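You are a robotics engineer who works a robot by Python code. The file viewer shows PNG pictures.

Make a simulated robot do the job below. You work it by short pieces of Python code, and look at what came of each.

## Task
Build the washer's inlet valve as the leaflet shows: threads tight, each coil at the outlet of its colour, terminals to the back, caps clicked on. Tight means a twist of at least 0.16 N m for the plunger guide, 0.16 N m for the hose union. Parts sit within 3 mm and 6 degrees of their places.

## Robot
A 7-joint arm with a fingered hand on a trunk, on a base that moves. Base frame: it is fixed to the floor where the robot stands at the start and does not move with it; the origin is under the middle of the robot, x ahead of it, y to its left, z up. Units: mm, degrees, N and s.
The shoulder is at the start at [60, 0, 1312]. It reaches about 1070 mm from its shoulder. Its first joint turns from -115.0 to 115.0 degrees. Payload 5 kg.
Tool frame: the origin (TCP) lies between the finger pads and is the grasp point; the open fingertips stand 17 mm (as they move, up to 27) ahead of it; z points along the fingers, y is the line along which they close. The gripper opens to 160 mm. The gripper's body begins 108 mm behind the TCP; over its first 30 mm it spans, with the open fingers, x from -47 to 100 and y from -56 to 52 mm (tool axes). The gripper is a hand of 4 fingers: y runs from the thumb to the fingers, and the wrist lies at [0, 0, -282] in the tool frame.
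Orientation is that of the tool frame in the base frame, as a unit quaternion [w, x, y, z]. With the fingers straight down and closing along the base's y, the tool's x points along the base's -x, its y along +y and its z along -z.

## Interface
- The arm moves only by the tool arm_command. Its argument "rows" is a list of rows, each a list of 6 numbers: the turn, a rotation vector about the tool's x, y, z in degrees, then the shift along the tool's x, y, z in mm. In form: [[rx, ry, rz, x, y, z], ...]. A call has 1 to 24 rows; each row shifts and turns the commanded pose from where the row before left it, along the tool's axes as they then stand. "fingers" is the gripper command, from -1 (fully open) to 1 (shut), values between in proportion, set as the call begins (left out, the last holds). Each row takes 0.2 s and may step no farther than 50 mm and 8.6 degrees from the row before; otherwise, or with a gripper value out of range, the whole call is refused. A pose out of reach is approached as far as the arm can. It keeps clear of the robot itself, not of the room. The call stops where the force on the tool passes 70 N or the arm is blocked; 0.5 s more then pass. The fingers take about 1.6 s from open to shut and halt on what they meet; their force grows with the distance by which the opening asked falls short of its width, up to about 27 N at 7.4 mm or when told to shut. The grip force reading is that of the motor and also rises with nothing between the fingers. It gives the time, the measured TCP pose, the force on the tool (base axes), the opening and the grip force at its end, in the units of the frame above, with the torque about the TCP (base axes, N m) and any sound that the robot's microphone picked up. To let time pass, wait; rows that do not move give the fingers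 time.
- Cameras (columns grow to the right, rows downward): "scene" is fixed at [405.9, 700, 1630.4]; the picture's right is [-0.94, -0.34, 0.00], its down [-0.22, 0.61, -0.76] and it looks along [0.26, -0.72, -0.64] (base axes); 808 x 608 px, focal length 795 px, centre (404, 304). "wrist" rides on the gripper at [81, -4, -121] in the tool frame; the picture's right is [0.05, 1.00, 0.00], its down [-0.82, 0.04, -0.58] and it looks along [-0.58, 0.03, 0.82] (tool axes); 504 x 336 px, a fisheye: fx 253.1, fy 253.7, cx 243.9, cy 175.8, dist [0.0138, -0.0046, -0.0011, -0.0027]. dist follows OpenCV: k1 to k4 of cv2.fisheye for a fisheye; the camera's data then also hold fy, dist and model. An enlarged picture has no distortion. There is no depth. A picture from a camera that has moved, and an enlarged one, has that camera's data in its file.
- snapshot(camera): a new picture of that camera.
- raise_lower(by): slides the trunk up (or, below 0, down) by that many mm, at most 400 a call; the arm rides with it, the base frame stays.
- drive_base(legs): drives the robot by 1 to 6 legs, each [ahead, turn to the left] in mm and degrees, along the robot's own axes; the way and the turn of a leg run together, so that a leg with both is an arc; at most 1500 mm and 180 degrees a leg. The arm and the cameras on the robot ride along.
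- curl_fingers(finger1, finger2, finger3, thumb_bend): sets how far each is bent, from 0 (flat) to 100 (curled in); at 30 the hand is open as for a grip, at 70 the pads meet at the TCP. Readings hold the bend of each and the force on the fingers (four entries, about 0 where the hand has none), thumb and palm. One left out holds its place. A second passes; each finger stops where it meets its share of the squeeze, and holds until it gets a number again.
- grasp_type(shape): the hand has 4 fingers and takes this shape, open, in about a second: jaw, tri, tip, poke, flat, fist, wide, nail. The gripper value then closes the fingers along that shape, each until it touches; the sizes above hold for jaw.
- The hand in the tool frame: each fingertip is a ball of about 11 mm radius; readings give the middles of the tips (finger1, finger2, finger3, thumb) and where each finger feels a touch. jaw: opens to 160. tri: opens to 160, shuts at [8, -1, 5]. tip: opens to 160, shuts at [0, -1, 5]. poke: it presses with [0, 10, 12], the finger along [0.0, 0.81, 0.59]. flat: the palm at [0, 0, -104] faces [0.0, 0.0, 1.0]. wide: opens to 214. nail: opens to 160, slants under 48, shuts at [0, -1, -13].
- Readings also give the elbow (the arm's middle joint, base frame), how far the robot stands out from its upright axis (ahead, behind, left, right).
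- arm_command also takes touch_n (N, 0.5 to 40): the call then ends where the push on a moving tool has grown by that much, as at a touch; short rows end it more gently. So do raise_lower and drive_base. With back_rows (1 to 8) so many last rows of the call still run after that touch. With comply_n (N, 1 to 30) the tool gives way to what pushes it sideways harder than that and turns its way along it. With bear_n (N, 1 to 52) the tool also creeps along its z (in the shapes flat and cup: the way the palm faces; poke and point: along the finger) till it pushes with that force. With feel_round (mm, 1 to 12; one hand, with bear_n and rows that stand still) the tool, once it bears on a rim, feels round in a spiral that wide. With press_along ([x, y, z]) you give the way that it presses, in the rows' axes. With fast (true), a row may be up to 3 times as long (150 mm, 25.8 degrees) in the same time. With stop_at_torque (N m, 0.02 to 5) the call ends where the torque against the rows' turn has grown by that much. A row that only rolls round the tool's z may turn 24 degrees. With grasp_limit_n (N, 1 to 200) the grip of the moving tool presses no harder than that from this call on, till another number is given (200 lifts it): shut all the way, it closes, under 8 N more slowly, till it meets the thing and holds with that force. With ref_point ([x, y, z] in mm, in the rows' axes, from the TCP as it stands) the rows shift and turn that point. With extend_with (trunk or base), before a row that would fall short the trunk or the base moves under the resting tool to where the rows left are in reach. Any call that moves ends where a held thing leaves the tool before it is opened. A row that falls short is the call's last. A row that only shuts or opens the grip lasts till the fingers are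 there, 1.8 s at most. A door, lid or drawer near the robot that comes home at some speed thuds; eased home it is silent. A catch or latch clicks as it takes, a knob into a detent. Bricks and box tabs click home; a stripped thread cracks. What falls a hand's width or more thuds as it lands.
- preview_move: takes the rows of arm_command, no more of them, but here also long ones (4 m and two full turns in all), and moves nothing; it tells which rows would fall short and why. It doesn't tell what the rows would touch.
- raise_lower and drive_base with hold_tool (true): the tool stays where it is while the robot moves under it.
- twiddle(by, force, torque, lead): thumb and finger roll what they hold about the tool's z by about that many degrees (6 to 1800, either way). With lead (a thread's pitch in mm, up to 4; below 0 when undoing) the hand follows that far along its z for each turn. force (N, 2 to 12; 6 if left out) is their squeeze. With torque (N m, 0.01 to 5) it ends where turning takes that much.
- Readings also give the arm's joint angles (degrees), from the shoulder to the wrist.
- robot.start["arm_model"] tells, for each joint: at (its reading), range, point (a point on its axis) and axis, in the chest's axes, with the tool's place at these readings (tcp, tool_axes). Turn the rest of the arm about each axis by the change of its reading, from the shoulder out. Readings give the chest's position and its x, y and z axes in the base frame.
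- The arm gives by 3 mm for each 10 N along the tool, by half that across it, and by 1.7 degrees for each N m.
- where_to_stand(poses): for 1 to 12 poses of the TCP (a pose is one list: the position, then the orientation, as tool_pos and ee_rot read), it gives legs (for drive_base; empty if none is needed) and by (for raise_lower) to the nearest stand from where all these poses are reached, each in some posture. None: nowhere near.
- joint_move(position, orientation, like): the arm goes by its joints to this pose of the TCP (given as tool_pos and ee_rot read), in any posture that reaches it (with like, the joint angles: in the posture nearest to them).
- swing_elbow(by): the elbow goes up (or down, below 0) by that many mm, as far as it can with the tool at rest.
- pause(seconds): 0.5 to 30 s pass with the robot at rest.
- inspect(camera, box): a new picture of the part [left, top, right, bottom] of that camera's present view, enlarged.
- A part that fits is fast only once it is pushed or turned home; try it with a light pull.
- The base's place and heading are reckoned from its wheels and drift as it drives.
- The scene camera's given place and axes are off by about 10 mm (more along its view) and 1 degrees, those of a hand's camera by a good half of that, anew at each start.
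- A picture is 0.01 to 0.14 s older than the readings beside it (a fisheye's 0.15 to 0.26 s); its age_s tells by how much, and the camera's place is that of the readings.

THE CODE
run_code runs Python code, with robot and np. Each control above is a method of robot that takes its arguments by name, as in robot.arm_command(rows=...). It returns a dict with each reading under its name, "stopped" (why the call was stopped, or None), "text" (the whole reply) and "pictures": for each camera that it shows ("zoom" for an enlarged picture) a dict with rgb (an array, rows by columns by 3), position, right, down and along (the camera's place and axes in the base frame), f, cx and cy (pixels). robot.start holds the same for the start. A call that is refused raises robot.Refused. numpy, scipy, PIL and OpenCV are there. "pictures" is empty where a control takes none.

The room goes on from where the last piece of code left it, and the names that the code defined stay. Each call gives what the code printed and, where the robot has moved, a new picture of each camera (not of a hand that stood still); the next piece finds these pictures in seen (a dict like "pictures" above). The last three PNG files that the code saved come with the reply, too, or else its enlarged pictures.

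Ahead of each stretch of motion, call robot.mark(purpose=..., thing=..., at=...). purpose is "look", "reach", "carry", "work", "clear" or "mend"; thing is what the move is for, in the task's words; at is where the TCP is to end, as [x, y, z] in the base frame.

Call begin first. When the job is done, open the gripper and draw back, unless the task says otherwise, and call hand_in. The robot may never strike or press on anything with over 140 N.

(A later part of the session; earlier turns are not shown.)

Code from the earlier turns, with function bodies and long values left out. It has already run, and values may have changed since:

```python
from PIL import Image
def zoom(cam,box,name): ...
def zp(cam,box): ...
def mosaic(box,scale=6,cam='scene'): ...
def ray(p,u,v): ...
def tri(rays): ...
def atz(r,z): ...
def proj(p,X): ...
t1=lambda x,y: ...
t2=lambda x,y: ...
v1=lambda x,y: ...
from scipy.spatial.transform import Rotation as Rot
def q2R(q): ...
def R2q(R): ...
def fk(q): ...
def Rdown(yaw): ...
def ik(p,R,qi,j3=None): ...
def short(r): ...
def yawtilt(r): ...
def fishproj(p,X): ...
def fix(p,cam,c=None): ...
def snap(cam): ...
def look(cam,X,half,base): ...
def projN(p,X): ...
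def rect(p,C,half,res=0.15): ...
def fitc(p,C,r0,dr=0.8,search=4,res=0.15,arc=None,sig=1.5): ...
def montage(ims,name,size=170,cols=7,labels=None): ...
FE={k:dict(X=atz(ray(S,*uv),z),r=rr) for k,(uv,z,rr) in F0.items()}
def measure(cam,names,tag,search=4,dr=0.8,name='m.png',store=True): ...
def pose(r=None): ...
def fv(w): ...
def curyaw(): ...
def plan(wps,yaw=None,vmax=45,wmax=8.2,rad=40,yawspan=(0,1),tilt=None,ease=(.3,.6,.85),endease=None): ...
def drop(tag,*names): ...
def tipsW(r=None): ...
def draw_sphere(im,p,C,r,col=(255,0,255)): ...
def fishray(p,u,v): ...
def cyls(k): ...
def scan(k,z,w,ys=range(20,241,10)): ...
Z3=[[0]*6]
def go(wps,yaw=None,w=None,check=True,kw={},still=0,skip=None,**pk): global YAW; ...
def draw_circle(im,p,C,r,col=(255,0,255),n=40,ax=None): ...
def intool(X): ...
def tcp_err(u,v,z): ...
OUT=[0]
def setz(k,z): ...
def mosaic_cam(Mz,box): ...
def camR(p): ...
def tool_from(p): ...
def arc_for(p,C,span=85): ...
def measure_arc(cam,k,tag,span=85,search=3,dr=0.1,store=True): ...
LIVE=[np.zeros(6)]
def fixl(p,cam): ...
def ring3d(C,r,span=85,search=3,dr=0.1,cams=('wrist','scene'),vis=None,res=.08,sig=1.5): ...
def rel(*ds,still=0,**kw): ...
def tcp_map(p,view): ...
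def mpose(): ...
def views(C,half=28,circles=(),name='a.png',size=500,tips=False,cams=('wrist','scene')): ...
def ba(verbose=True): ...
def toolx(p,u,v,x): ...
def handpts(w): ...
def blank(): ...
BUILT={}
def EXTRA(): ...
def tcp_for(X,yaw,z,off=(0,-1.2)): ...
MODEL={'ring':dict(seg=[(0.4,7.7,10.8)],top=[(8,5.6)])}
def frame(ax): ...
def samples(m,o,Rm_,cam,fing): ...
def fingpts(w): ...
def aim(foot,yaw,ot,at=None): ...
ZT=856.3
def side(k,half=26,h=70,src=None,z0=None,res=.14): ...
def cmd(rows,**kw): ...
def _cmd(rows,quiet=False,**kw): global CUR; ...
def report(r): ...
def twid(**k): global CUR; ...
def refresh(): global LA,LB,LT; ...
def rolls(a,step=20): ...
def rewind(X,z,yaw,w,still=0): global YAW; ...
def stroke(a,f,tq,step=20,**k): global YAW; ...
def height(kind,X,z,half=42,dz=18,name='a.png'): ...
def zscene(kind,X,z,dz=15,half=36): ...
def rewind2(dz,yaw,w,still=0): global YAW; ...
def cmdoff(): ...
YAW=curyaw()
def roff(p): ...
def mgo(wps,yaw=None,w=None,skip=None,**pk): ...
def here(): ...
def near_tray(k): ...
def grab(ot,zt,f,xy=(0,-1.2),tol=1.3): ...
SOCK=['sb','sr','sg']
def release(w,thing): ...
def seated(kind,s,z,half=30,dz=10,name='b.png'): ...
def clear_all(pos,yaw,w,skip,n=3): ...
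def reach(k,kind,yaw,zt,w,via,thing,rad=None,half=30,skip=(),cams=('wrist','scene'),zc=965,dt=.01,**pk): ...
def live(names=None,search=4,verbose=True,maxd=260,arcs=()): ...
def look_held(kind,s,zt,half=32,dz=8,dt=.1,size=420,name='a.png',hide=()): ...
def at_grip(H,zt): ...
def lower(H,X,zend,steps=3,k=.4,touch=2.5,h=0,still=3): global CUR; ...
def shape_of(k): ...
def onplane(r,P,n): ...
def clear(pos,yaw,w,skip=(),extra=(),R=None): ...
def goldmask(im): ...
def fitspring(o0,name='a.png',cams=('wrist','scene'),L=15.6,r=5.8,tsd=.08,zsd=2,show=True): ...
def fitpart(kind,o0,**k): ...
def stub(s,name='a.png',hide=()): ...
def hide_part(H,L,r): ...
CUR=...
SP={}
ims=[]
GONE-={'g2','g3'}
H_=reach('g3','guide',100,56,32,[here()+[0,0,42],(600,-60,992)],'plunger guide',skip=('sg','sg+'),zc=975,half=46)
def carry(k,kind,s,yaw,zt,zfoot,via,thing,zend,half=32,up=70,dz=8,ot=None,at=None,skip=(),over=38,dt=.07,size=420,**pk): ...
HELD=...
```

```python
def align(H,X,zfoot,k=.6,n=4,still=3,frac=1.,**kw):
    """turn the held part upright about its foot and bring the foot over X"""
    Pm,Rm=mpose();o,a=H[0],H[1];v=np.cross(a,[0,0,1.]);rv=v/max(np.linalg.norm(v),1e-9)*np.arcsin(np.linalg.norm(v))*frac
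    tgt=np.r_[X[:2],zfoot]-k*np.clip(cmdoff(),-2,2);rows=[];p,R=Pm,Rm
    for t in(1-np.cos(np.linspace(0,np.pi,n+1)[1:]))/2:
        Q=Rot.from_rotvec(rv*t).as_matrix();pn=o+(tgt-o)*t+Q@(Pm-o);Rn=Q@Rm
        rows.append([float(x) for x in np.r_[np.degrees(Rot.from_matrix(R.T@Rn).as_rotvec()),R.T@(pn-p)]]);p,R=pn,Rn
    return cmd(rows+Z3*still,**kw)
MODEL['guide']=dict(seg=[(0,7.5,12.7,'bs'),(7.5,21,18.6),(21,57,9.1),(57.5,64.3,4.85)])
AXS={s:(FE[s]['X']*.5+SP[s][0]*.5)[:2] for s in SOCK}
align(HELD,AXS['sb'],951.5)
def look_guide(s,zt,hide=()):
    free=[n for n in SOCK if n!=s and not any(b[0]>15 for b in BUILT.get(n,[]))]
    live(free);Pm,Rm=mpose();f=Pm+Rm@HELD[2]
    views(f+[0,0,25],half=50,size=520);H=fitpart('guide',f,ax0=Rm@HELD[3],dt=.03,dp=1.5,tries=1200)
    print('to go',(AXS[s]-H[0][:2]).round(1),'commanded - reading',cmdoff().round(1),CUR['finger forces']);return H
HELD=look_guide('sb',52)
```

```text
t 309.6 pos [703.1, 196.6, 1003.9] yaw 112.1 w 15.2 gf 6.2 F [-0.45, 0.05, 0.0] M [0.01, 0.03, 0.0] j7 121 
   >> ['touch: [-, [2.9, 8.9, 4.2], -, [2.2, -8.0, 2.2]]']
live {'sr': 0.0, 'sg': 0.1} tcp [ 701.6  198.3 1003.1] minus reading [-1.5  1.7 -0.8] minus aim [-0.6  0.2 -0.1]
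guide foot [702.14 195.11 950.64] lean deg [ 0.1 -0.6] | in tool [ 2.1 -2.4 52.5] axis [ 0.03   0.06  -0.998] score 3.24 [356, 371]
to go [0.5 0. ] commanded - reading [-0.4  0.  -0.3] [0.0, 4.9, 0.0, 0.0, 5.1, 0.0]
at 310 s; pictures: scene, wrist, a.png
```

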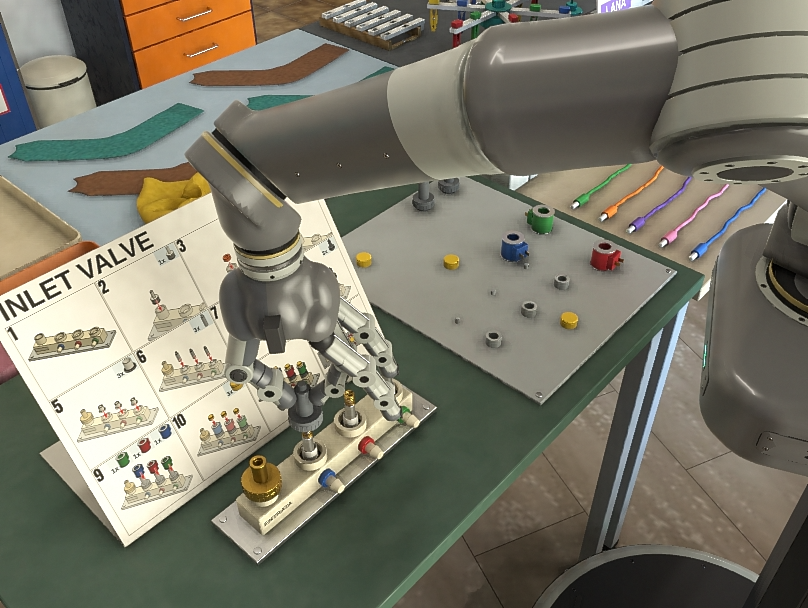

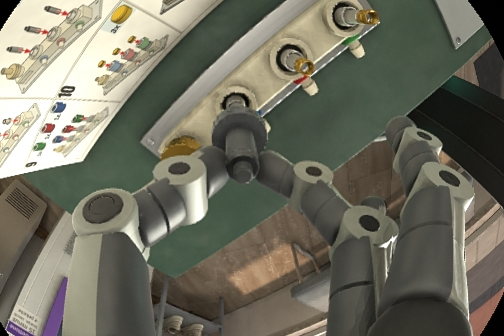

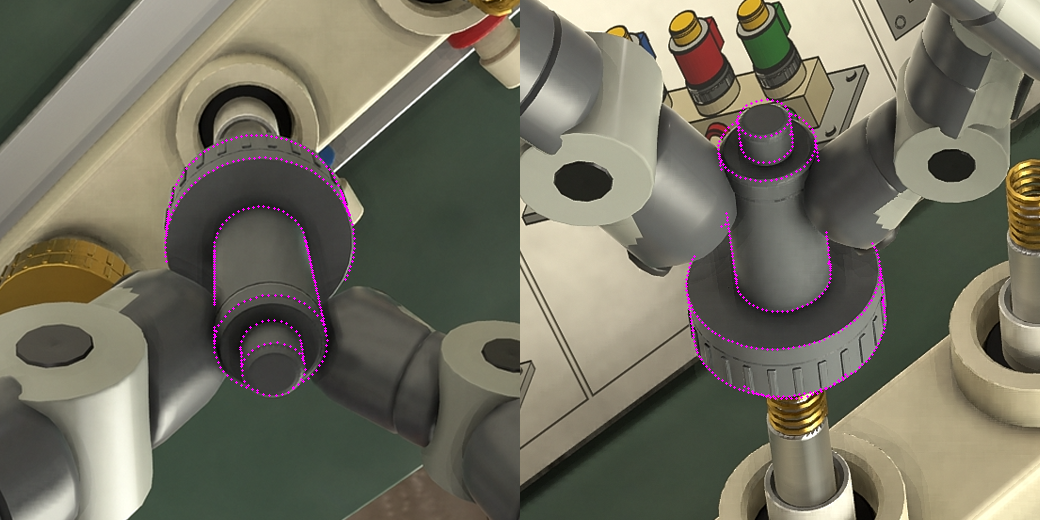

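```python
def sink(H,X,touch=2.5):
    d=np.r_[X[:2]-H[0][:2],0]-.6*np.clip(cmdoff(),-2,2)*[1,1,0];dz=H[0][2]-897.5
    w=np.array([.5,.7]+[1]*9+[.8,.6]+[.5]*5);w=w/w.sum()*dz;z0=H[0][2];p0=CUR['tool_pos'][2]
    rel(*[(d[0]*(i==0),d[1]*(i==0),-z) for i,z in enumerate(w)],touch_n=touch,still=2)
    global_pause();print('foot z about',round(z0+CUR['tool_pos'][2]-p0,1))
def global_pause():
    global CUR
    if CUR['stopped']: CUR=robot.pause(seconds=.5);print('   at rest F',CUR['mean force'],CUR['tool_pos'])
sink(HELD,AXS['sb'])
MODEL['guide']=dict(seg=[(7.5,21,18.6),(21,57,9.1),(57.5,64.3,4.85)])
HELD=look_guide('sb',52)
```

```text
t 313.5 pos [703.5, 196.2, 955.0] yaw 112.1 w 14.8 gf 6.5 F [-0.4, -2.1, 0.6] M [0.0, -0.03, 0.01] j7 120 STOP stopped in row 17: the force on the tool changed by as much as was asked; the commanded pose now lies on the row's line, as far along as the tool got
   >> ['touch: [-, [2.9, 9.1, 4.4], -, [2.4, -8.2, 3.7]]']
   at rest F [0.02, -2.18, -0.87] [703.5, 196.3, 955.1]
foot z about 901.8
live {'sr': 0.0, 'sg': 0.1} tcp [701.9 198.8 954.7] minus reading [-1.6  2.5 -0.4] minus aim 
guide foot [702.38 195.12 902.03] lean deg [ 0.2 -0.2] | in tool [ 2.6 -2.1 52.7] axis [ 0.024  0.056 -0.998] score 2.9 [356, 341]
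to go [0.3 0. ] commanded - reading [-0.3  0.4 -0. ] [0.1, 4.4, 0.0, 0.0, 4.0, 0.0]
at 314 s; pictures: scene, wrist, a.png
```

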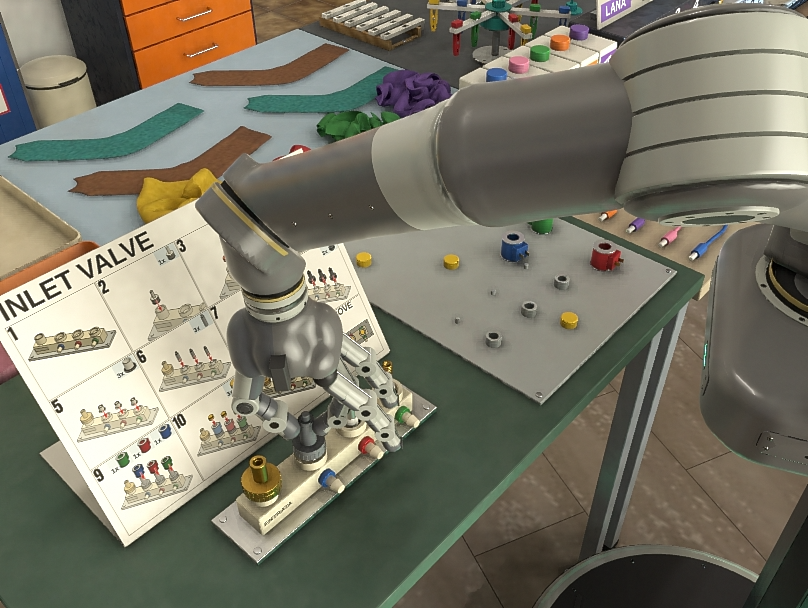

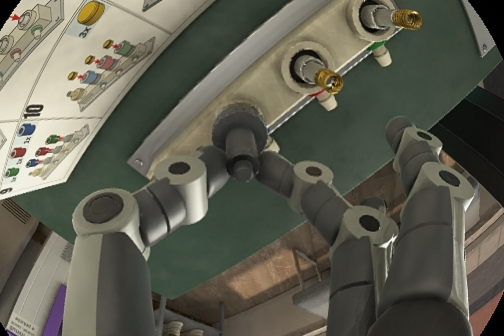

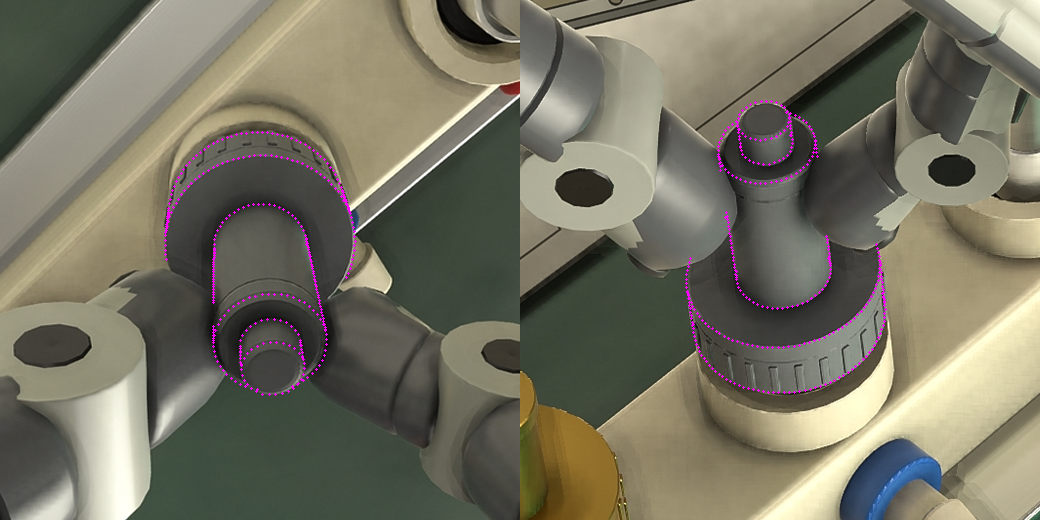

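```python
robot.mark(purpose='work',thing='plunger guide',at=[702.7,194.7,951])
def curl(**k):
    global CUR
    CUR=robot.curl_fingers(**k);report(CUR);print('   ',CUR['fingertips'],CUR['bend'],CUR['finger forces']);return CUR
curl(finger1=27,finger2=62,finger3=27,thumb_bend=62)
print('z',zscene('guide',FE['sb']['X'],902,dz=25,half=45))
```

```text
t 315.1 pos [703.9, 196.6, 955.0] yaw 112.1 w 111.8 gf 0.1 F [0.25, -0.68, -0.16] M [-0.02, -0.01, -0.01] j7 120 
    [[29.6, 93.8, 4.5], [0.2, 26.7, 5.7], [-30.6, 94.8, 3.9], [0.5, -28.7, 3.6]] [28.0, 62.0, 27.0, 61.0] [0.0, 0.0, 0.0, 0.0, 0.0, 0.1]
z 901.55
at 315 s; pictures: scene, wrist, a.png
```

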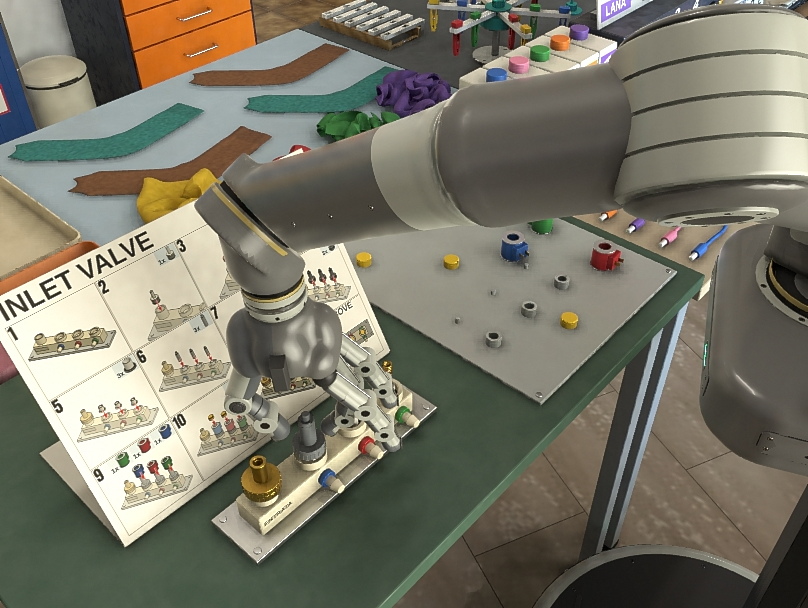

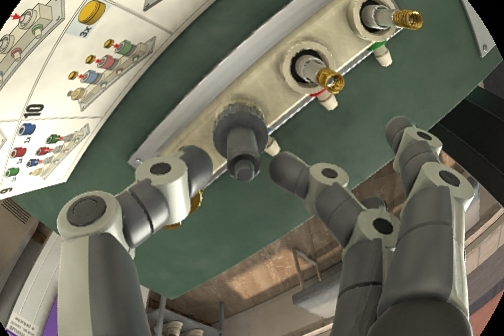

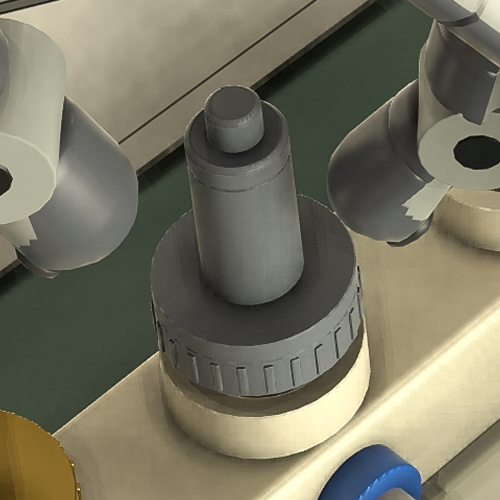

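```python
def W_():
    t=CUR['fingertips'];return max(t[1][1]-t[3][1]-22.5,0)
def fixw(): CUR['gripper_width']=W_()
fixw();OUT[0]=1
X=FE['sb']['X']
print([(y,)+clear(np.r_[X[:2],950],y,33,(),[e for e in EXTRA() if not e[0].startswith('sb')]) for y in range(100,365,15)])
def centre(X,z,n=3,still=0):
    """level the hand and put its axis on X"""
    global YAW
    y0=curyaw();y0+=360*round((YAW-y0)/360);YAW=y0
    off=roff(X)+cmdoff();rows,_,_=plan([np.r_[X[:2],z]-off],y0,vmax=4,wmax=2.5,ease=(.6,));return rows
rows=centre(X,955.5)+rolls(YAW-350,23)+Z3*3
print(len(rows),robot.preview_move(rows=rows)['text'][:60])
cmd(rows);YAW=350;fixw();LIVE[0]=np.zeros(6);print(CUR['elbow'],CUR['joint angles'])
views(np.r_[X[:2],940],half=45,size=420);H=fitpart('guide',np.r_[X[:2],901.7],dt=.01,dp=2,cams=('wrist',),zsd=.3)
```

```text
[(100, 33, 'inlet+'), (115, 27, 'inlet+'), (130, 18, 'sg+'), (145, 12, 'sg+'), (160, 12, 'sr+'), (175, 11, 'sg+'), (190, 23, 'inlet+'), (205, 27, 'leaflet'), (220, 20, 'leaflet'), (235, 19, 'leaflet'), (250, 21, 'leaflet'), (265, 18, 'leaflet'), (280, 22, 'leaflet'), (295, 27, 'inlet+'), (310, 15, 'inlet+'), (325, 12, 'inlet+'), (340, 12, 'inlet+'), (355, 11, 'inlet+')]
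18 every row is in reach
fingertips at the last pose, as now be
t 318.7 pos [703.2, 191.3, 956.6] yaw 349.9 w 111.8 gf 0.1 F [-0.3, -0.19, 0.19] M [-0.01, 0.01, -0.01] j7 -72 
[443.3, 101.7, 1524.3] [-23.5, 35.4, -2.9, 106.6, -8.9, 44.3, -72.2]
guide foot [703.69 191.95 901.53] lean deg [ 1.3 -0.1] | in tool [-1.3 -0.1 54.4] axis [-0.024 -0.001 -1.   ] score 3.3 [390]
at 319 s; pictures: scene, wrist, a.png
```

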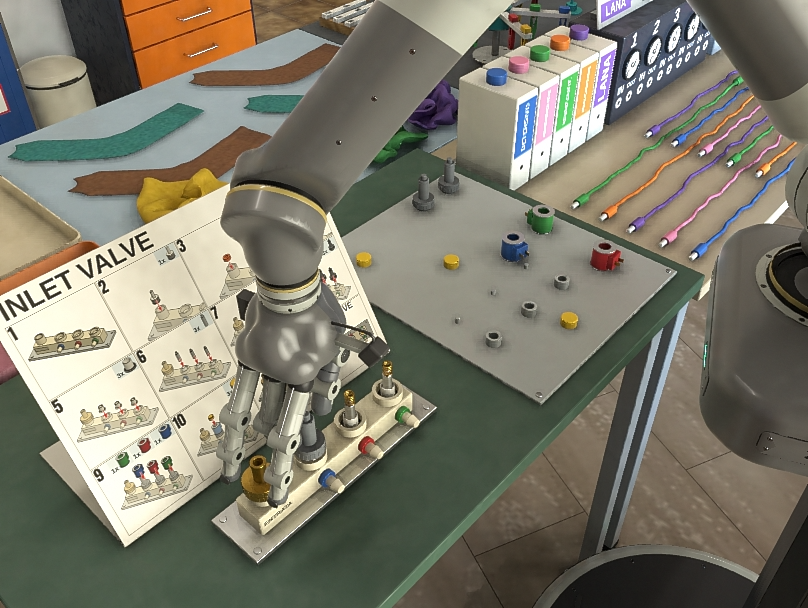

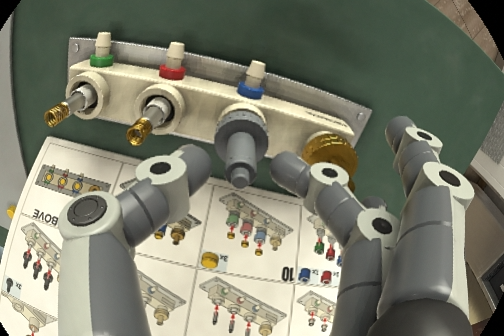

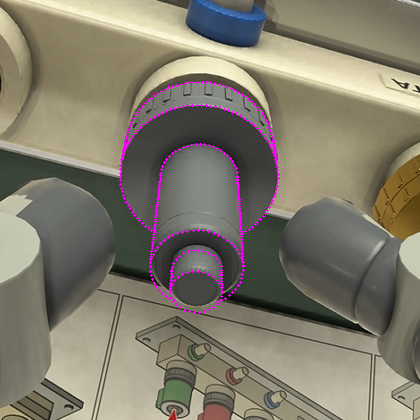

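```python
def gstroke(a,tq=.11,step=22,push=0.):
    global YAW
    curl(finger2=72,thumb_bend=72)
    rows=([[0,0,0,0,0,push]] if push else [])+rolls(a,step)
    cmd(rows,stop_at_torque=tq);y=curyaw();YAW=y+360*round((YAW-a/2-y)/360);fixw()
    print('   ',CUR['finger forces'],'yaw',YAW);return CUR['stopped']
st=gstroke(245,push=.4)
z=zscene('guide',X,900.5,dz=25,half=45);print('z',z)
```

```text
t 320.0 pos [702.7, 189.6, 958.1] yaw 349.6 w 100.0 gf 8.0 F [-0.41, -2.07, 0.3] M [0.01, 0.03, 0.02] j7 -72 
   >> ['touch: [-, [-1.2, 10.8, 6.5], -, [0.7, -6.6, 5.2]]']
    [[29.6, 93.8, 4.5], [-0.1, 19.5, 7.0], [-30.6, 94.8, 3.9], [0.2, -17.4, 4.9]] [27.0, 65.0, 27.0, 69.0] [0.0, 4.7, 0.1, 0.1, 11.0, 0.1]
t 323.0 pos [705.7, 192.4, 956.2] yaw 104.8 w 98.0 gf 9.4 F [8.9, 2.2, -0.2] M [-0.02, -0.03, 0.03] j7 124 
   >> ['touch: [-, [-0.2, 12.7, 7.1], -, [0.1, -5.3, 4.6]]']
    [0.1, 4.9, 0.0, 0.1, 13.9, 0.1] yaw 104.8
z 900.45
at 323 s; pictures: scene, wrist, a.png
```

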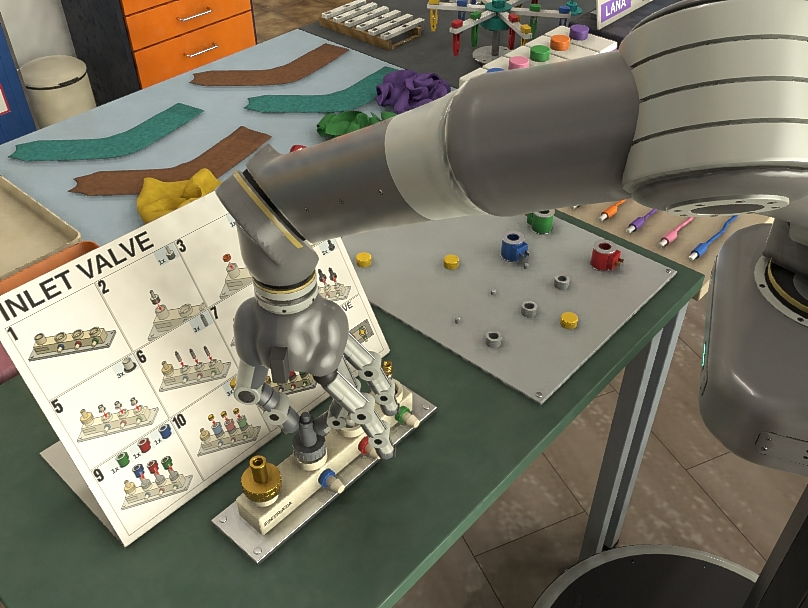

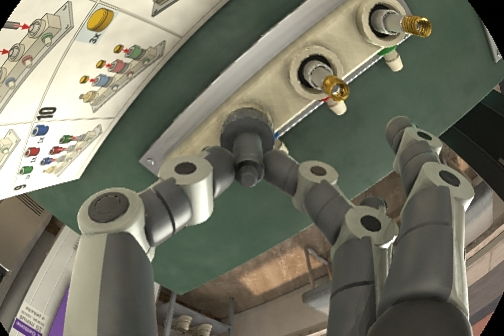

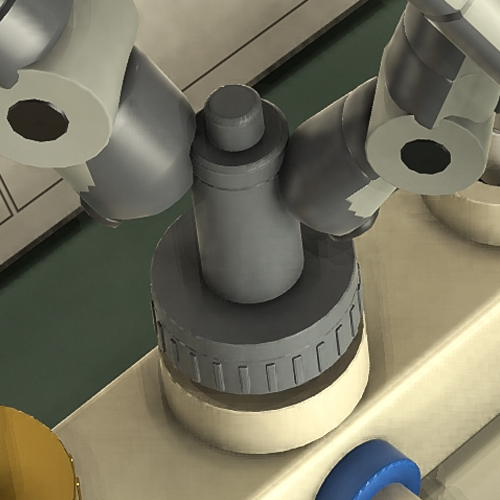

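```python
def gback(yaw,dz):
    global YAW
    CUR_=robot.curl_fingers(finger2=62,thumb_bend=62)
    cmd([[0,0,0,0,0,dz]]+rolls(YAW-yaw,23),grasp_limit_n=27);YAW=yaw;fixw()
def gstroke(a,tq=.11,step=22,b=(66.8,66.5)):
    global YAW
    curl(finger2=b[0],thumb_bend=b[1])
    cmd(rolls(a,step),stop_at_torque=tq);y=curyaw();YAW=y+360*round((YAW-a/2-y)/360);fixw()
    print('   ',CUR['finger forces'],'yaw',YAW);return CUR['stopped']
print([(y,)+clear(np.r_[X[:2],950],y,33,(),[e for e in EXTRA() if not e[0].startswith('sb')]) for y in range(355,410,15)])
gback(400,1.4)
st=gstroke(295)
z=zscene('guide',X,z-1.3,dz=25,half=45);print('z',z)
```

```text
[(355, 11, 'inlet+'), (370, 18, 'inlet+'), (385, 31, 'inlet+'), (400, 36, 'inlet+')]
t 327.6 pos [702.9, 190.9, 954.0] yaw 40.3 w 111.4 gf 0.1 F [0.3, -0.4, -0.2] M [-0.05, 0.02, 0.01] j7 -112 
t 328.8 pos [704.3, 190.7, 954.5] yaw 39.9 w 103.2 gf 1.8 F [0.93, -0.99, -0.02] M [-0.02, -0.01, -0.01] j7 -112 
   >> ['touch: [-, [-0.8, 9.1, 7.0], -, [0.0, -9.2, 3.7]]']
    [[29.6, 93.8, 4.5], [-0.1, 19.6, 7.2], [-30.6, 94.8, 3.9], [-0.1, -20.3, 3.7]] [27.0, 66.0, 27.0, 66.0] [0.0, 0.6, 0.0, 0.0, 3.2, 0.0]
t 331.0 pos [703.6, 192.3, 954.1] yaw 256.8 w 104.3 gf 1.4 F [3.2, -0.5, 0.0] M [0.0, -0.02, 0.04] j7 3 STOP stopped in row 9: the held thing left the tool; the commanded pose is now the measured one
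   >> ['touch: [-, [-0.4, 9.2, 8.2], -, -]']
    [0.1, 2.7, 0.0, 0.0, 0.2, 0.0] yaw 256.8
z 900.4
at 331 s; pictures: scene, wrist, a.png
```

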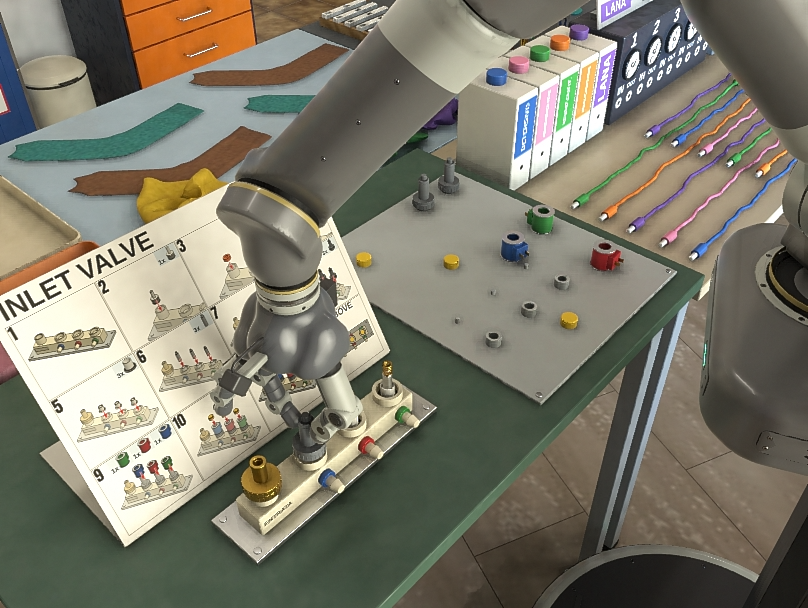

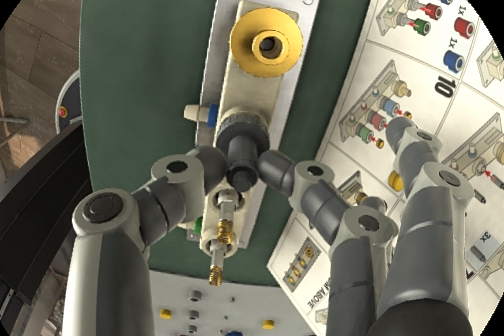

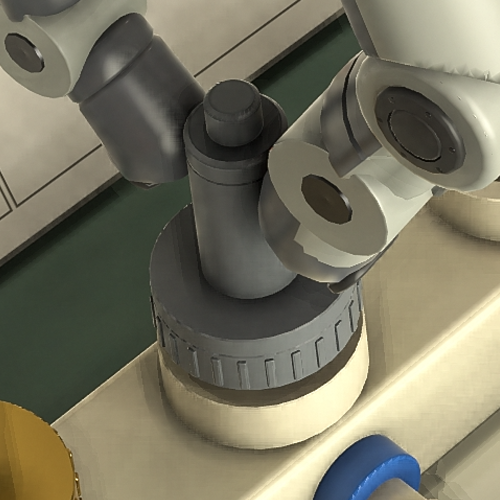

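```python
st=gstroke(YAW-105,b=(69.8,69.2))
z=zscene('guide',X,z-.6,dz=25,half=45);print('z',z)
```

```text
t 332.1 pos [701.2, 194.4, 955.6] yaw 256.8 w 98.4 gf 11.0 F [-2.86, 0.01, 2.52] M [-0.04, -0.06, -0.02] j7 3 
   >> ['touch: [-, [1.1, 11.8, 8.9], -, [-0.1, -6.3, 4.1]]']
    [[29.6, 93.8, 4.5], [0.5, 20.3, 8.8], [-30.6, 94.8, 3.9], [-0.8, -15.3, 4.1]] [27.0, 64.0, 27.0, 70.0] [0.0, 8.2, 0.1, 0.0, 12.9, 0.1]
t 334.2 pos [706.7, 191.0, 955.4] yaw 105.0 w 99.2 gf 10.4 F [7.4, -0.9, -0.4] M [-0.1, 0.02, 0.01] j7 124 
   >> ['touch: [-, [-1.0, 11.7, 9.1], -, [-0.1, -6.7, 4.1]]']
    [0.0, 7.3, 0.0, 0.0, 13.8, 0.0] yaw 105.0
z 899.75
at 334 s; pictures: scene, wrist, a.png
```

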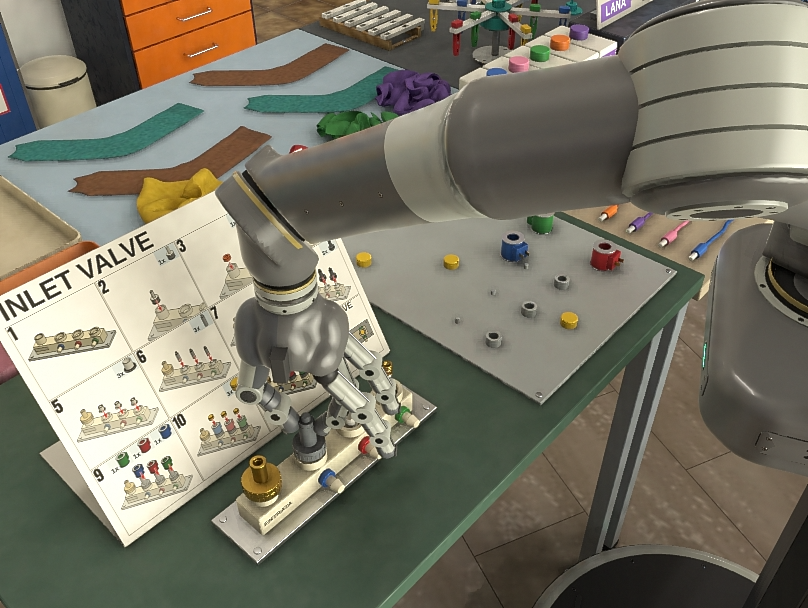

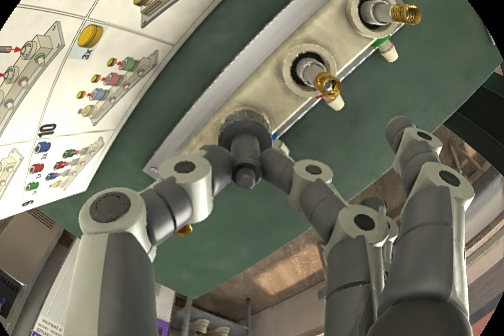

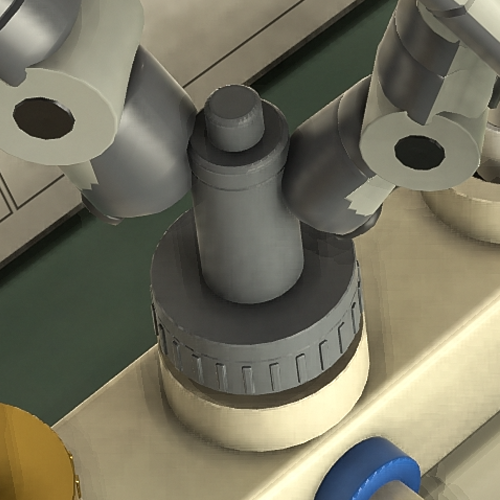

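```python
def gback(yaw,X,zt):
    global YAW,CUR
    CUR=robot.curl_fingers(finger2=62,thumb_bend=62);fixw()
    d=pose()[1].T@(np.r_[X[:2],zt]-here())
    cmd([[0,0,0]+[float(x) for x in d]]+rolls(YAW-yaw,23));YAW=yaw;fixw()
for i in range(2):
    gback(400,X,z+53.5)
    st=gstroke(295,b=(70,67.9));z0=z
    z=zscene('guide',X,z-1.2,dz=25,half=45);print('z',z)
    if st or z0-z<1: break
```

```text
t 338.6 pos [703.2, 192.6, 954.2] yaw 40.4 w 112.1 gf 0.0 F [0.0, 0.3, -0.1] M [0.01, -0.02, 0.02] j7 -112 
t 339.9 pos [703.3, 190.9, 953.6] yaw 40.0 w 102.6 gf 11.6 F [0.93, -0.87, 0.08] M [0.02, 0.06, 0.05] j7 -112 
   >> ['touch: [-, [-0.7, 8.4, 8.0], -, [-0.3, -10.3, 3.7]]']
    [[29.6, 93.8, 4.5], [-0.1, 16.0, 7.9], [-30.6, 94.8, 3.9], [-0.2, -20.1, 3.8]] [27.0, 67.0, 27.0, 67.0] [0.1, 10.1, 0.0, 0.0, 12.7, 0.0]
t 343.3 pos [705.3, 191.7, 952.8] yaw 104.5 w 101.4 gf 10.8 F [4.7, -3.0, -0.3] M [-0.01, -0.03, 0.02] j7 124 
   >> ['touch: [-, [0.6, 10.5, 8.9], -, [0.3, -8.8, 3.6]]']
    [0.1, 8.9, 0.1, 0.0, 12.6, 0.0] yaw 104.5
z 898.3
t 347.5 pos [702.7, 192.7, 952.8] yaw 41.0 w 112.1 gf 0.0 F [-0.2, 0.6, 0.4] M [-0.02, -0.01, 0.01] j7 -113 
t 348.8 pos [703.8, 190.6, 952.5] yaw 40.5 w 102.0 gf 10.6 F [0.9, -1.16, 0.84] M [0.01, 0.0, 0.03] j7 -113 
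   >> ['touch: [-, [-0.1, 9.8, 8.7], -, [-0.1, -9.1, 4.2]]']
    [[29.6, 93.8, 4.5], [-0.2, 17.5, 8.4], [-30.6, 94.8, 3.9], [-0.3, -19.3, 4.9]] [27.0, 66.0, 27.0, 68.0] [0.1, 9.4, 0.1, 0.0, 12.0, 0.1]
t 352.4 pos [705.1, 190.4, 951.2] yaw 105.4 w 101.0 gf 9.4 F [3.4, -3.1, -0.2] M [-0.04, 0.09, 0.02] j7 123 
   >> ['touch: [-, [-0.5, 8.7, 8.0], -, [-1.9, -10.5, 3.0]]']
    [0.0, 8.6, 0.0, 0.1, 11.1, 0.1] yaw 105.4
z 896.85
at 352 s; pictures: scene, wrist, a.png
```

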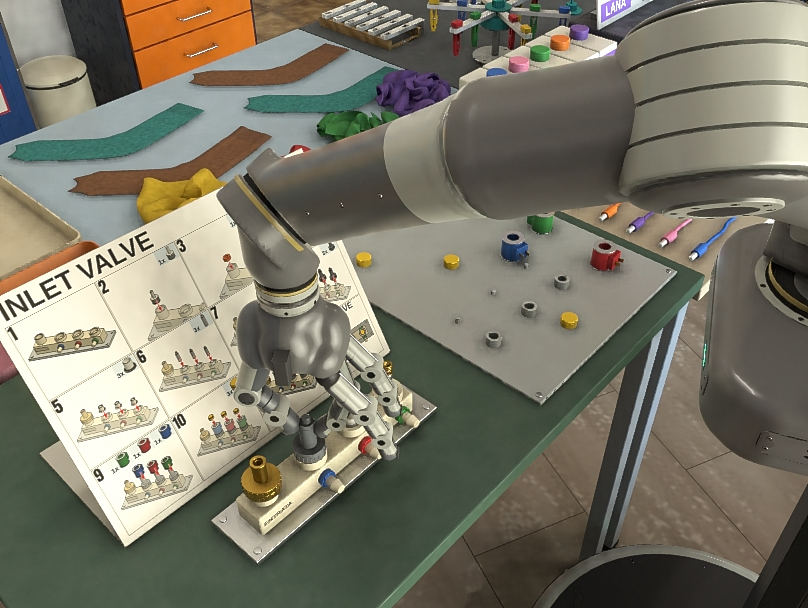

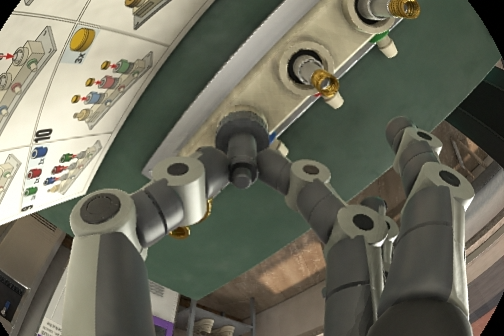

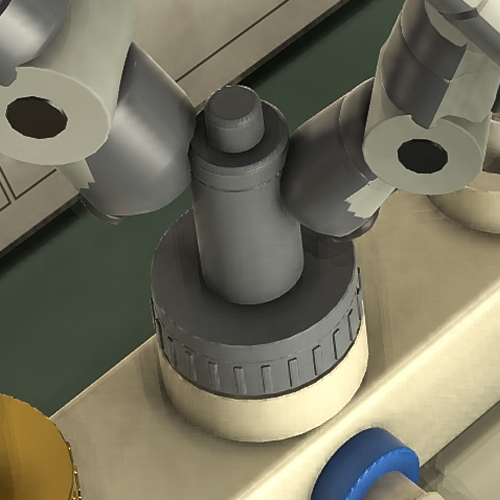

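```python
def glast(a1,a2,tq=.085,b=(70,67.7)):
    global YAW
    curl(finger2=b[0],thumb_bend=b[1]);n=max(int(a2/8),1)
    rows=(rolls(a1,22)[:-1] if a1>0 else [])
    done=sum(r[2] for r in rows);n=min(int(np.ceil((a1+a2-done)/8)),24-len(rows));rows+=[[0,0,(a1+a2-done)/n,0,0,0]]*n
    cmd(rows,stop_at_torque=tq);y=curyaw();YAW=y+360*round((YAW-(a1+a2)/2-y)/360);fixw()
    print('   ',CUR['finger forces'],'yaw',YAW);return CUR['stopped']
gback(370,X,z+53.5)
st=glast(150,105)
z=zscene('guide',X,z-1,dz=25,half=45);print('z',z)
```

```text
t 356.6 pos [702.9, 193.7, 953.0] yaw 10.6 w 111.8 gf 0.1 F [0.8, -0.6, -0.2] M [0.01, -0.01, 0.01] j7 -88 
t 357.8 pos [703.1, 192.9, 952.9] yaw 10.2 w 102.8 gf 11.3 F [0.3, -1.39, 0.41] M [0.08, 0.02, -0.01] j7 -88 
   >> ['touch: [-, [-1.0, 8.3, 7.6], -, [0.0, -10.6, 4.1]]']
    [[29.6, 93.8, 4.5], [0.1, 16.1, 8.4], [-30.6, 94.8, 3.9], [0.1, -20.1, 4.2]] [27.0, 67.0, 27.0, 67.0] [0.1, 10.1, 0.0, 0.1, 12.7, 0.0]
t 360.8 pos [708.7, 192.1, 953.4] yaw 200.6 w 103.9 gf 4.1 F [5.7, -4.9, -0.7] M [-0.03, -0.05, 0.05] j7 48 STOP stopped in row 12: the torque grew by the amount asked; the commanded pose is now the measured one
   >> ['touch: [-, [-3.0, 8.5, 7.9], -, [-2.6, -8.4, 7.3]]']
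    [0.0, 7.7, 0.0, 0.0, 1.3, 0.0] yaw 200.6
z 896.35
at 361 s; pictures: scene, wrist, a.png
```

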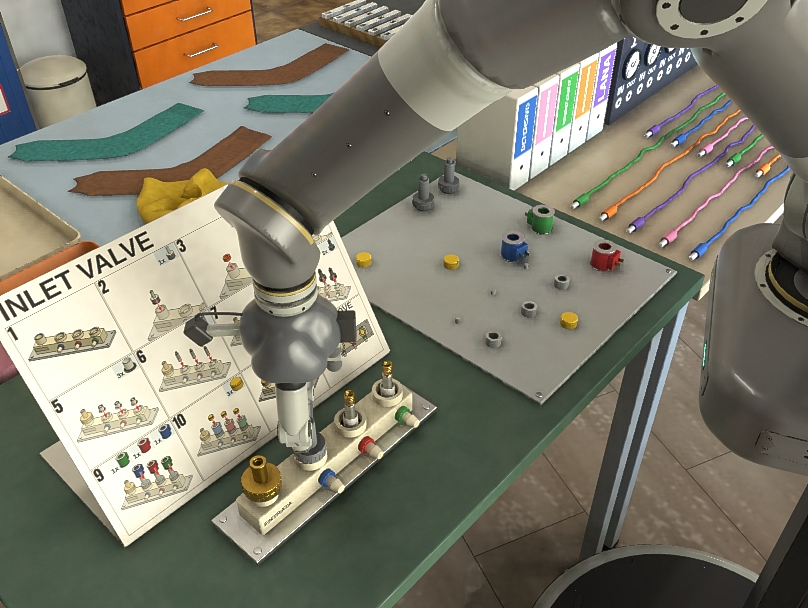

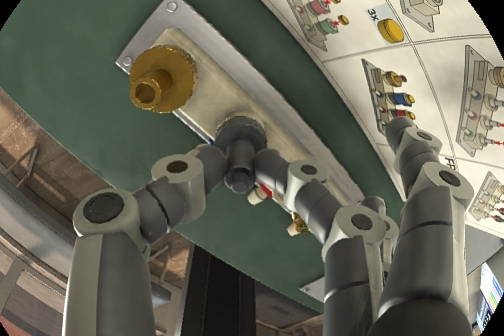

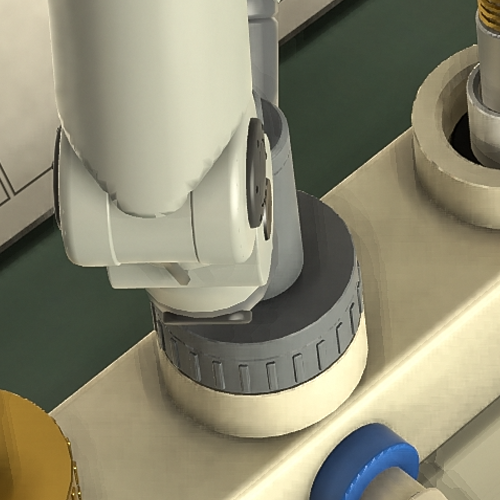

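```python
def to_knurl(s,X,z0=896.35):
    global YAW
    cmd(Z3,fingers=fv(52));OUT[0]=0;BUILT[s]=[(18.7,14.3),(9.2,51),(5,58)]
    zc=max(here()[2],953)
    d=pose()[1].T@(np.r_[X[:2],zc]-here());cmd([[0,0,0]+[float(x) for x in d]]+rolls(YAW-120,23));YAW=120
    mgo([np.r_[X[:2],z0+20.3]],yaw=120,vmax=12,still=3,skip=(s,s+'+'),endease=(.25,.5,.8))
    live([n for n in SOCK if not any(b[0]>15 for b in BUILT.get(n,[]))]);views(np.r_[X[:2],z0+22],half=46,size=420)
    H=fitpart('guide',np.r_[X[:2],z0],dt=.01,dp=1.5,zsd=.3,tries=800);OUT[0]=2
    print('at grip',(H[2]+H[3]*15).round(1),[(y,)+clear(here(),y,38,(),[e for e in EXTRA() if not e[0].startswith(s)]) for y in(120,105,90,75)],cmdoff().round(1));return H
H=to_knurl('sb',X)
```

```text
t 362.5 pos [705.9, 194.1, 952.8] yaw 200.8 w 51.0 gf 0.1 F [1.52, -0.95, -0.14] M [-0.01, 0.02, 0.0] j7 48 
t 364.2 pos [702.9, 191.6, 953.5] yaw 120.3 w 51.0 gf 0.2 F [1.8, -0.4, 0.0] M [0.02, 0.0, -0.01] j7 112 
clearance (10, 'inlet+', 5) of 6
t 366.1 pos [703.4, 190.8, 917.2] yaw 120.0 w 51.0 gf 0.0 F [0.17, 0.01, -0.21] M [-0.01, 0.01, -0.02] j7 111 
live {'sr': 0.1, 'sg': 0.1} tcp [702.5 194.8 916.8] minus reading [-0.9  4.  -0.4] minus aim [-0.2  0.1  0.1]
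guide foot [701.83 195.69 896.5 ] lean deg [ 0.8 -1.5] | in tool [-1.1  0.1 20.3] axis [ 0.031 -0.001 -1.   ] score 2.99 [385, 400]
at grip [-0.7  0.1  5.3] [(120, 12, 'inlet+'), (105, 21, 'inlet+'), (90, 31, 'inlet+'), (75, 39, 'inlet+')] [-0.2  1.2  0.3]
at 366 s; pictures: scene, wrist, a.png
```

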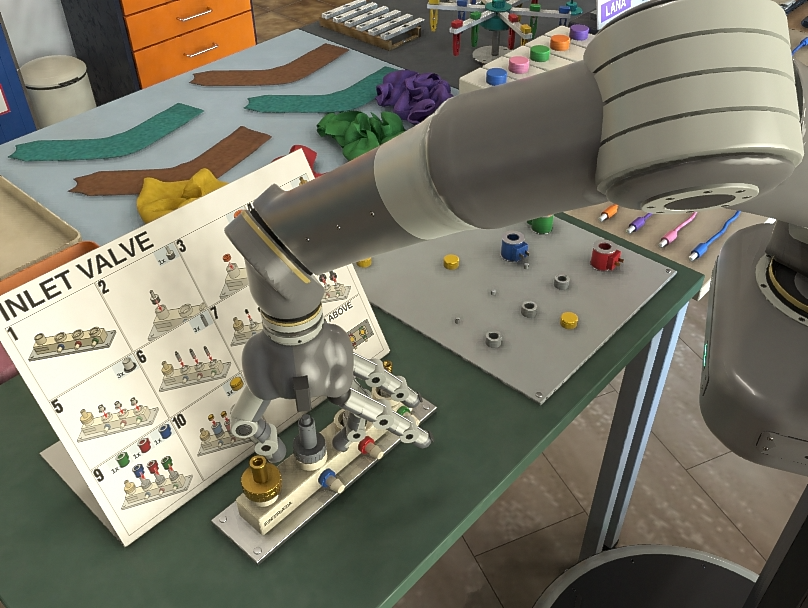

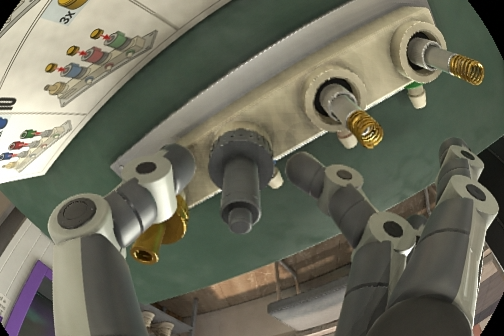

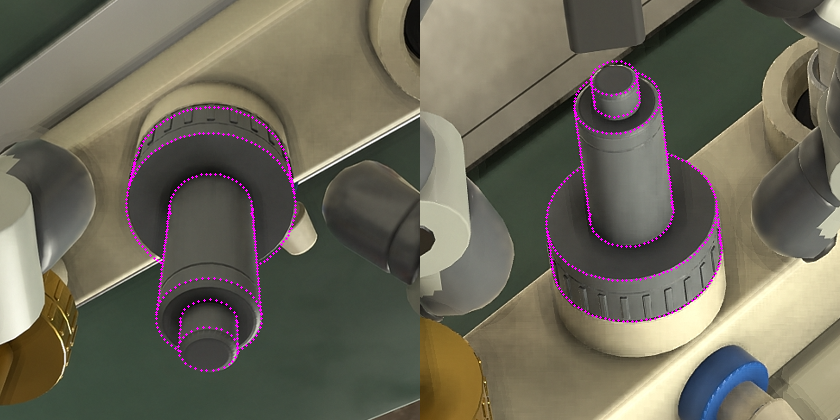

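```python
def tighten(tq=.25):
    global CUR,YAW
    cmd(Z3,fingers=1,grasp_limit_n=21);print(CUR['finger forces']);m0=CUR['moment'][2]
    cmd([[0,0,2.2,0,0,0]]*20,stop_at_torque=tq);m=[CUR['moment'][2]];print(CUR['finger forces'])
    CUR=robot.pause(seconds=.5);report(CUR);m.append(CUR['moment'][2]);YAW=curyaw();print('twist',m)
    return m
m=tighten();print('z',zscene('guide',X,896.3,dz=25,half=45))
```

```text
t 367.6 pos [703.3, 193.1, 916.7] yaw 120.0 w 32.3 gf 21.5 F [0.02, 0.5, 0.09] M [-0.05, 0.02, 0.01] j7 111 
   >> ['touch: [-, [1.3, 19.5, 6.3], -, [0.7, -18.2, 4.1]]']
[0.0, 18.0, 0.0, 0.0, 19.3, 0.0]
t 371.4 pos [703.8, 191.2, 916.7] yaw 102.7 w 31.9 gf 21.0 F [0.3, -0.3, -0.6] M [-0.02, 0.07, 0.21] j7 126 STOP stopped in row 9: the torque grew by the amount asked; the commanded pose is now the measured one
   >> ['touch: [-, [-0.1, 17.0, 6.0], -, [-0.1, -18.2, 3.5]]']
[0.0, 18.8, 0.1, 0.0, 19.2, 0.0]
t 371.9 pos [703.8, 191.2, 916.6] yaw 102.7 w 31.9 gf 21.5 F [0.33, -1.32, 0.05] M [-0.03, 0.03, 0.24] j7 126 
   >> ['touch: [-, [0.0, 17.7, 5.8], -, [-1.2, -18.5, 3.3]]']
twist [0.21, 0.24]
z 896.35
at 372 s; pictures: scene, wrist, a.png
```

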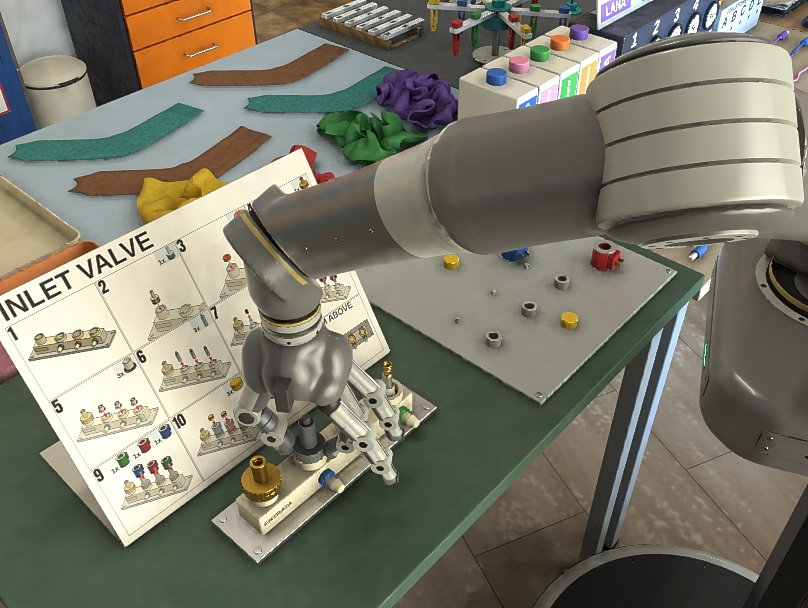

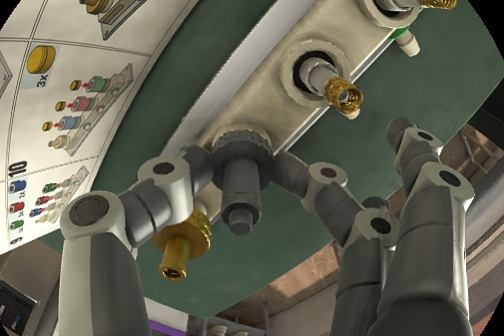

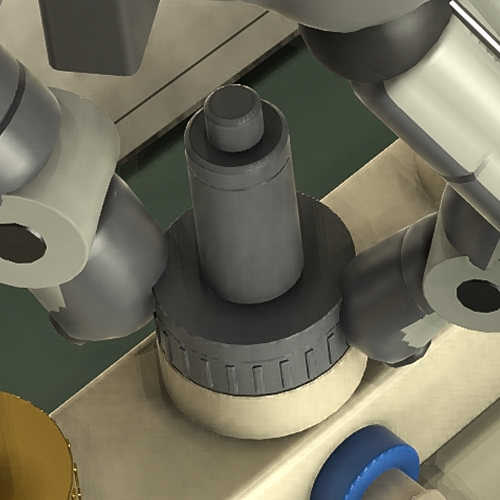

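```python
release(46,'plunger guide')
MODEL['guide']=dict(seg=[(7.5,21,18.6),(21,57,9.1),(57.5,64.3,4.85)])
H_=reach('g2','guide',105,55.5,46,[here()+[0,0,85],(605,-40,1000)],'plunger guide',skip=('sb','sb+'),zc=975,half=46,rad=[22,110,35])
assert np.abs(at_grip(H_,55)-[0,-1.2,55]).max()<4.5
grab(at_grip(H_,55),55.3,12,xy=(-.6,-1.2),tol=1.2)
HELD=carry('g2','guide','sr',112,53,958,[(610,-70)],'plunger guide',902,ot=[1.2,-2.4,53],at=[.01,.055,-1],half=50,dz=25,over=22,size=460,r0=45)
```

```text
t 373.2 pos [703.7, 191.5, 916.7] yaw 102.3 w 46.0 gf 0.1 F [-0.06, -0.33, -0.21] M [0.02, -0.01, -0.01] j7 126 
clearance (25, 'inlet+', 0) of 21
t 378.1 pos [758.3, -390.0, 913.8] yaw 105.0 w 46.1 gf 0.0 F [-0.3, -0.26, -0.35] M [0.04, 0.02, 0.02] j7 81 
live {'capA': 0.2, 'capB': 0.1} tcp [ 758.5 -387.6  913.4] minus reading [ 0.2  2.4 -0.4] minus aim [-0.5  0.1  1.6]
guide foot [ 760.57 -388.86  856.13] lean deg [-0.5  0.1] | in tool [ 1.7 -1.7 57.2] axis [-0.004  0.008 -1.   ] score 2.5 [387, 401]
t 378.6 pos [758.9, -391.6, 911.4] yaw 105.0 w 46.1 gf 0.1 F [0.8, -0.6, 0.1] M [0.04, 0.0, 0.0] j7 81 
t 380.7 pos [758.6, -391.5, 911.5] yaw 105.0 w 15.5 gf 11.8 F [0.21, -0.22, 0.1] M [0.0, 0.01, -0.03] j7 81 
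   >> ['touch: [-, [1.4, 6.8, 5.3], -, [0.8, -11.1, 3.0]]']
[0.0, 9.7, 0.0, 0.0, 9.8, 0.1]
clearance (37, 'g1', 0) of 20
t 385.5 pos [677.0, 133.0, 1011.2] yaw 111.9 w 15.8 gf 12.0 F [0.17, -0.18, -0.49] M [-0.02, 0.01, 0.02] j7 115 
   >> ['touch: [-, [0.6, 6.9, 4.6], -, [1.6, -11.2, 3.3]]']
live {'sg': 0.2, 'sr': 1.8} tcp [ 676.3  135.8 1010.7] minus reading [-0.7  2.8 -0.5] minus aim [-1.3 -0.9 -0.3]
guide foot [675.36 134.96 958.28] lean deg [3.2 0.7] | in tool [-0.1 -1.5 52.4] axis [ 0.019 -0.004 -1.   ] score 3.34 [337, 373]
to go [  2.4  -0.1 -55.2] commanded - reading [1.  1.1 1.1]
at 386 s; pictures: scene, wrist, a.png
```

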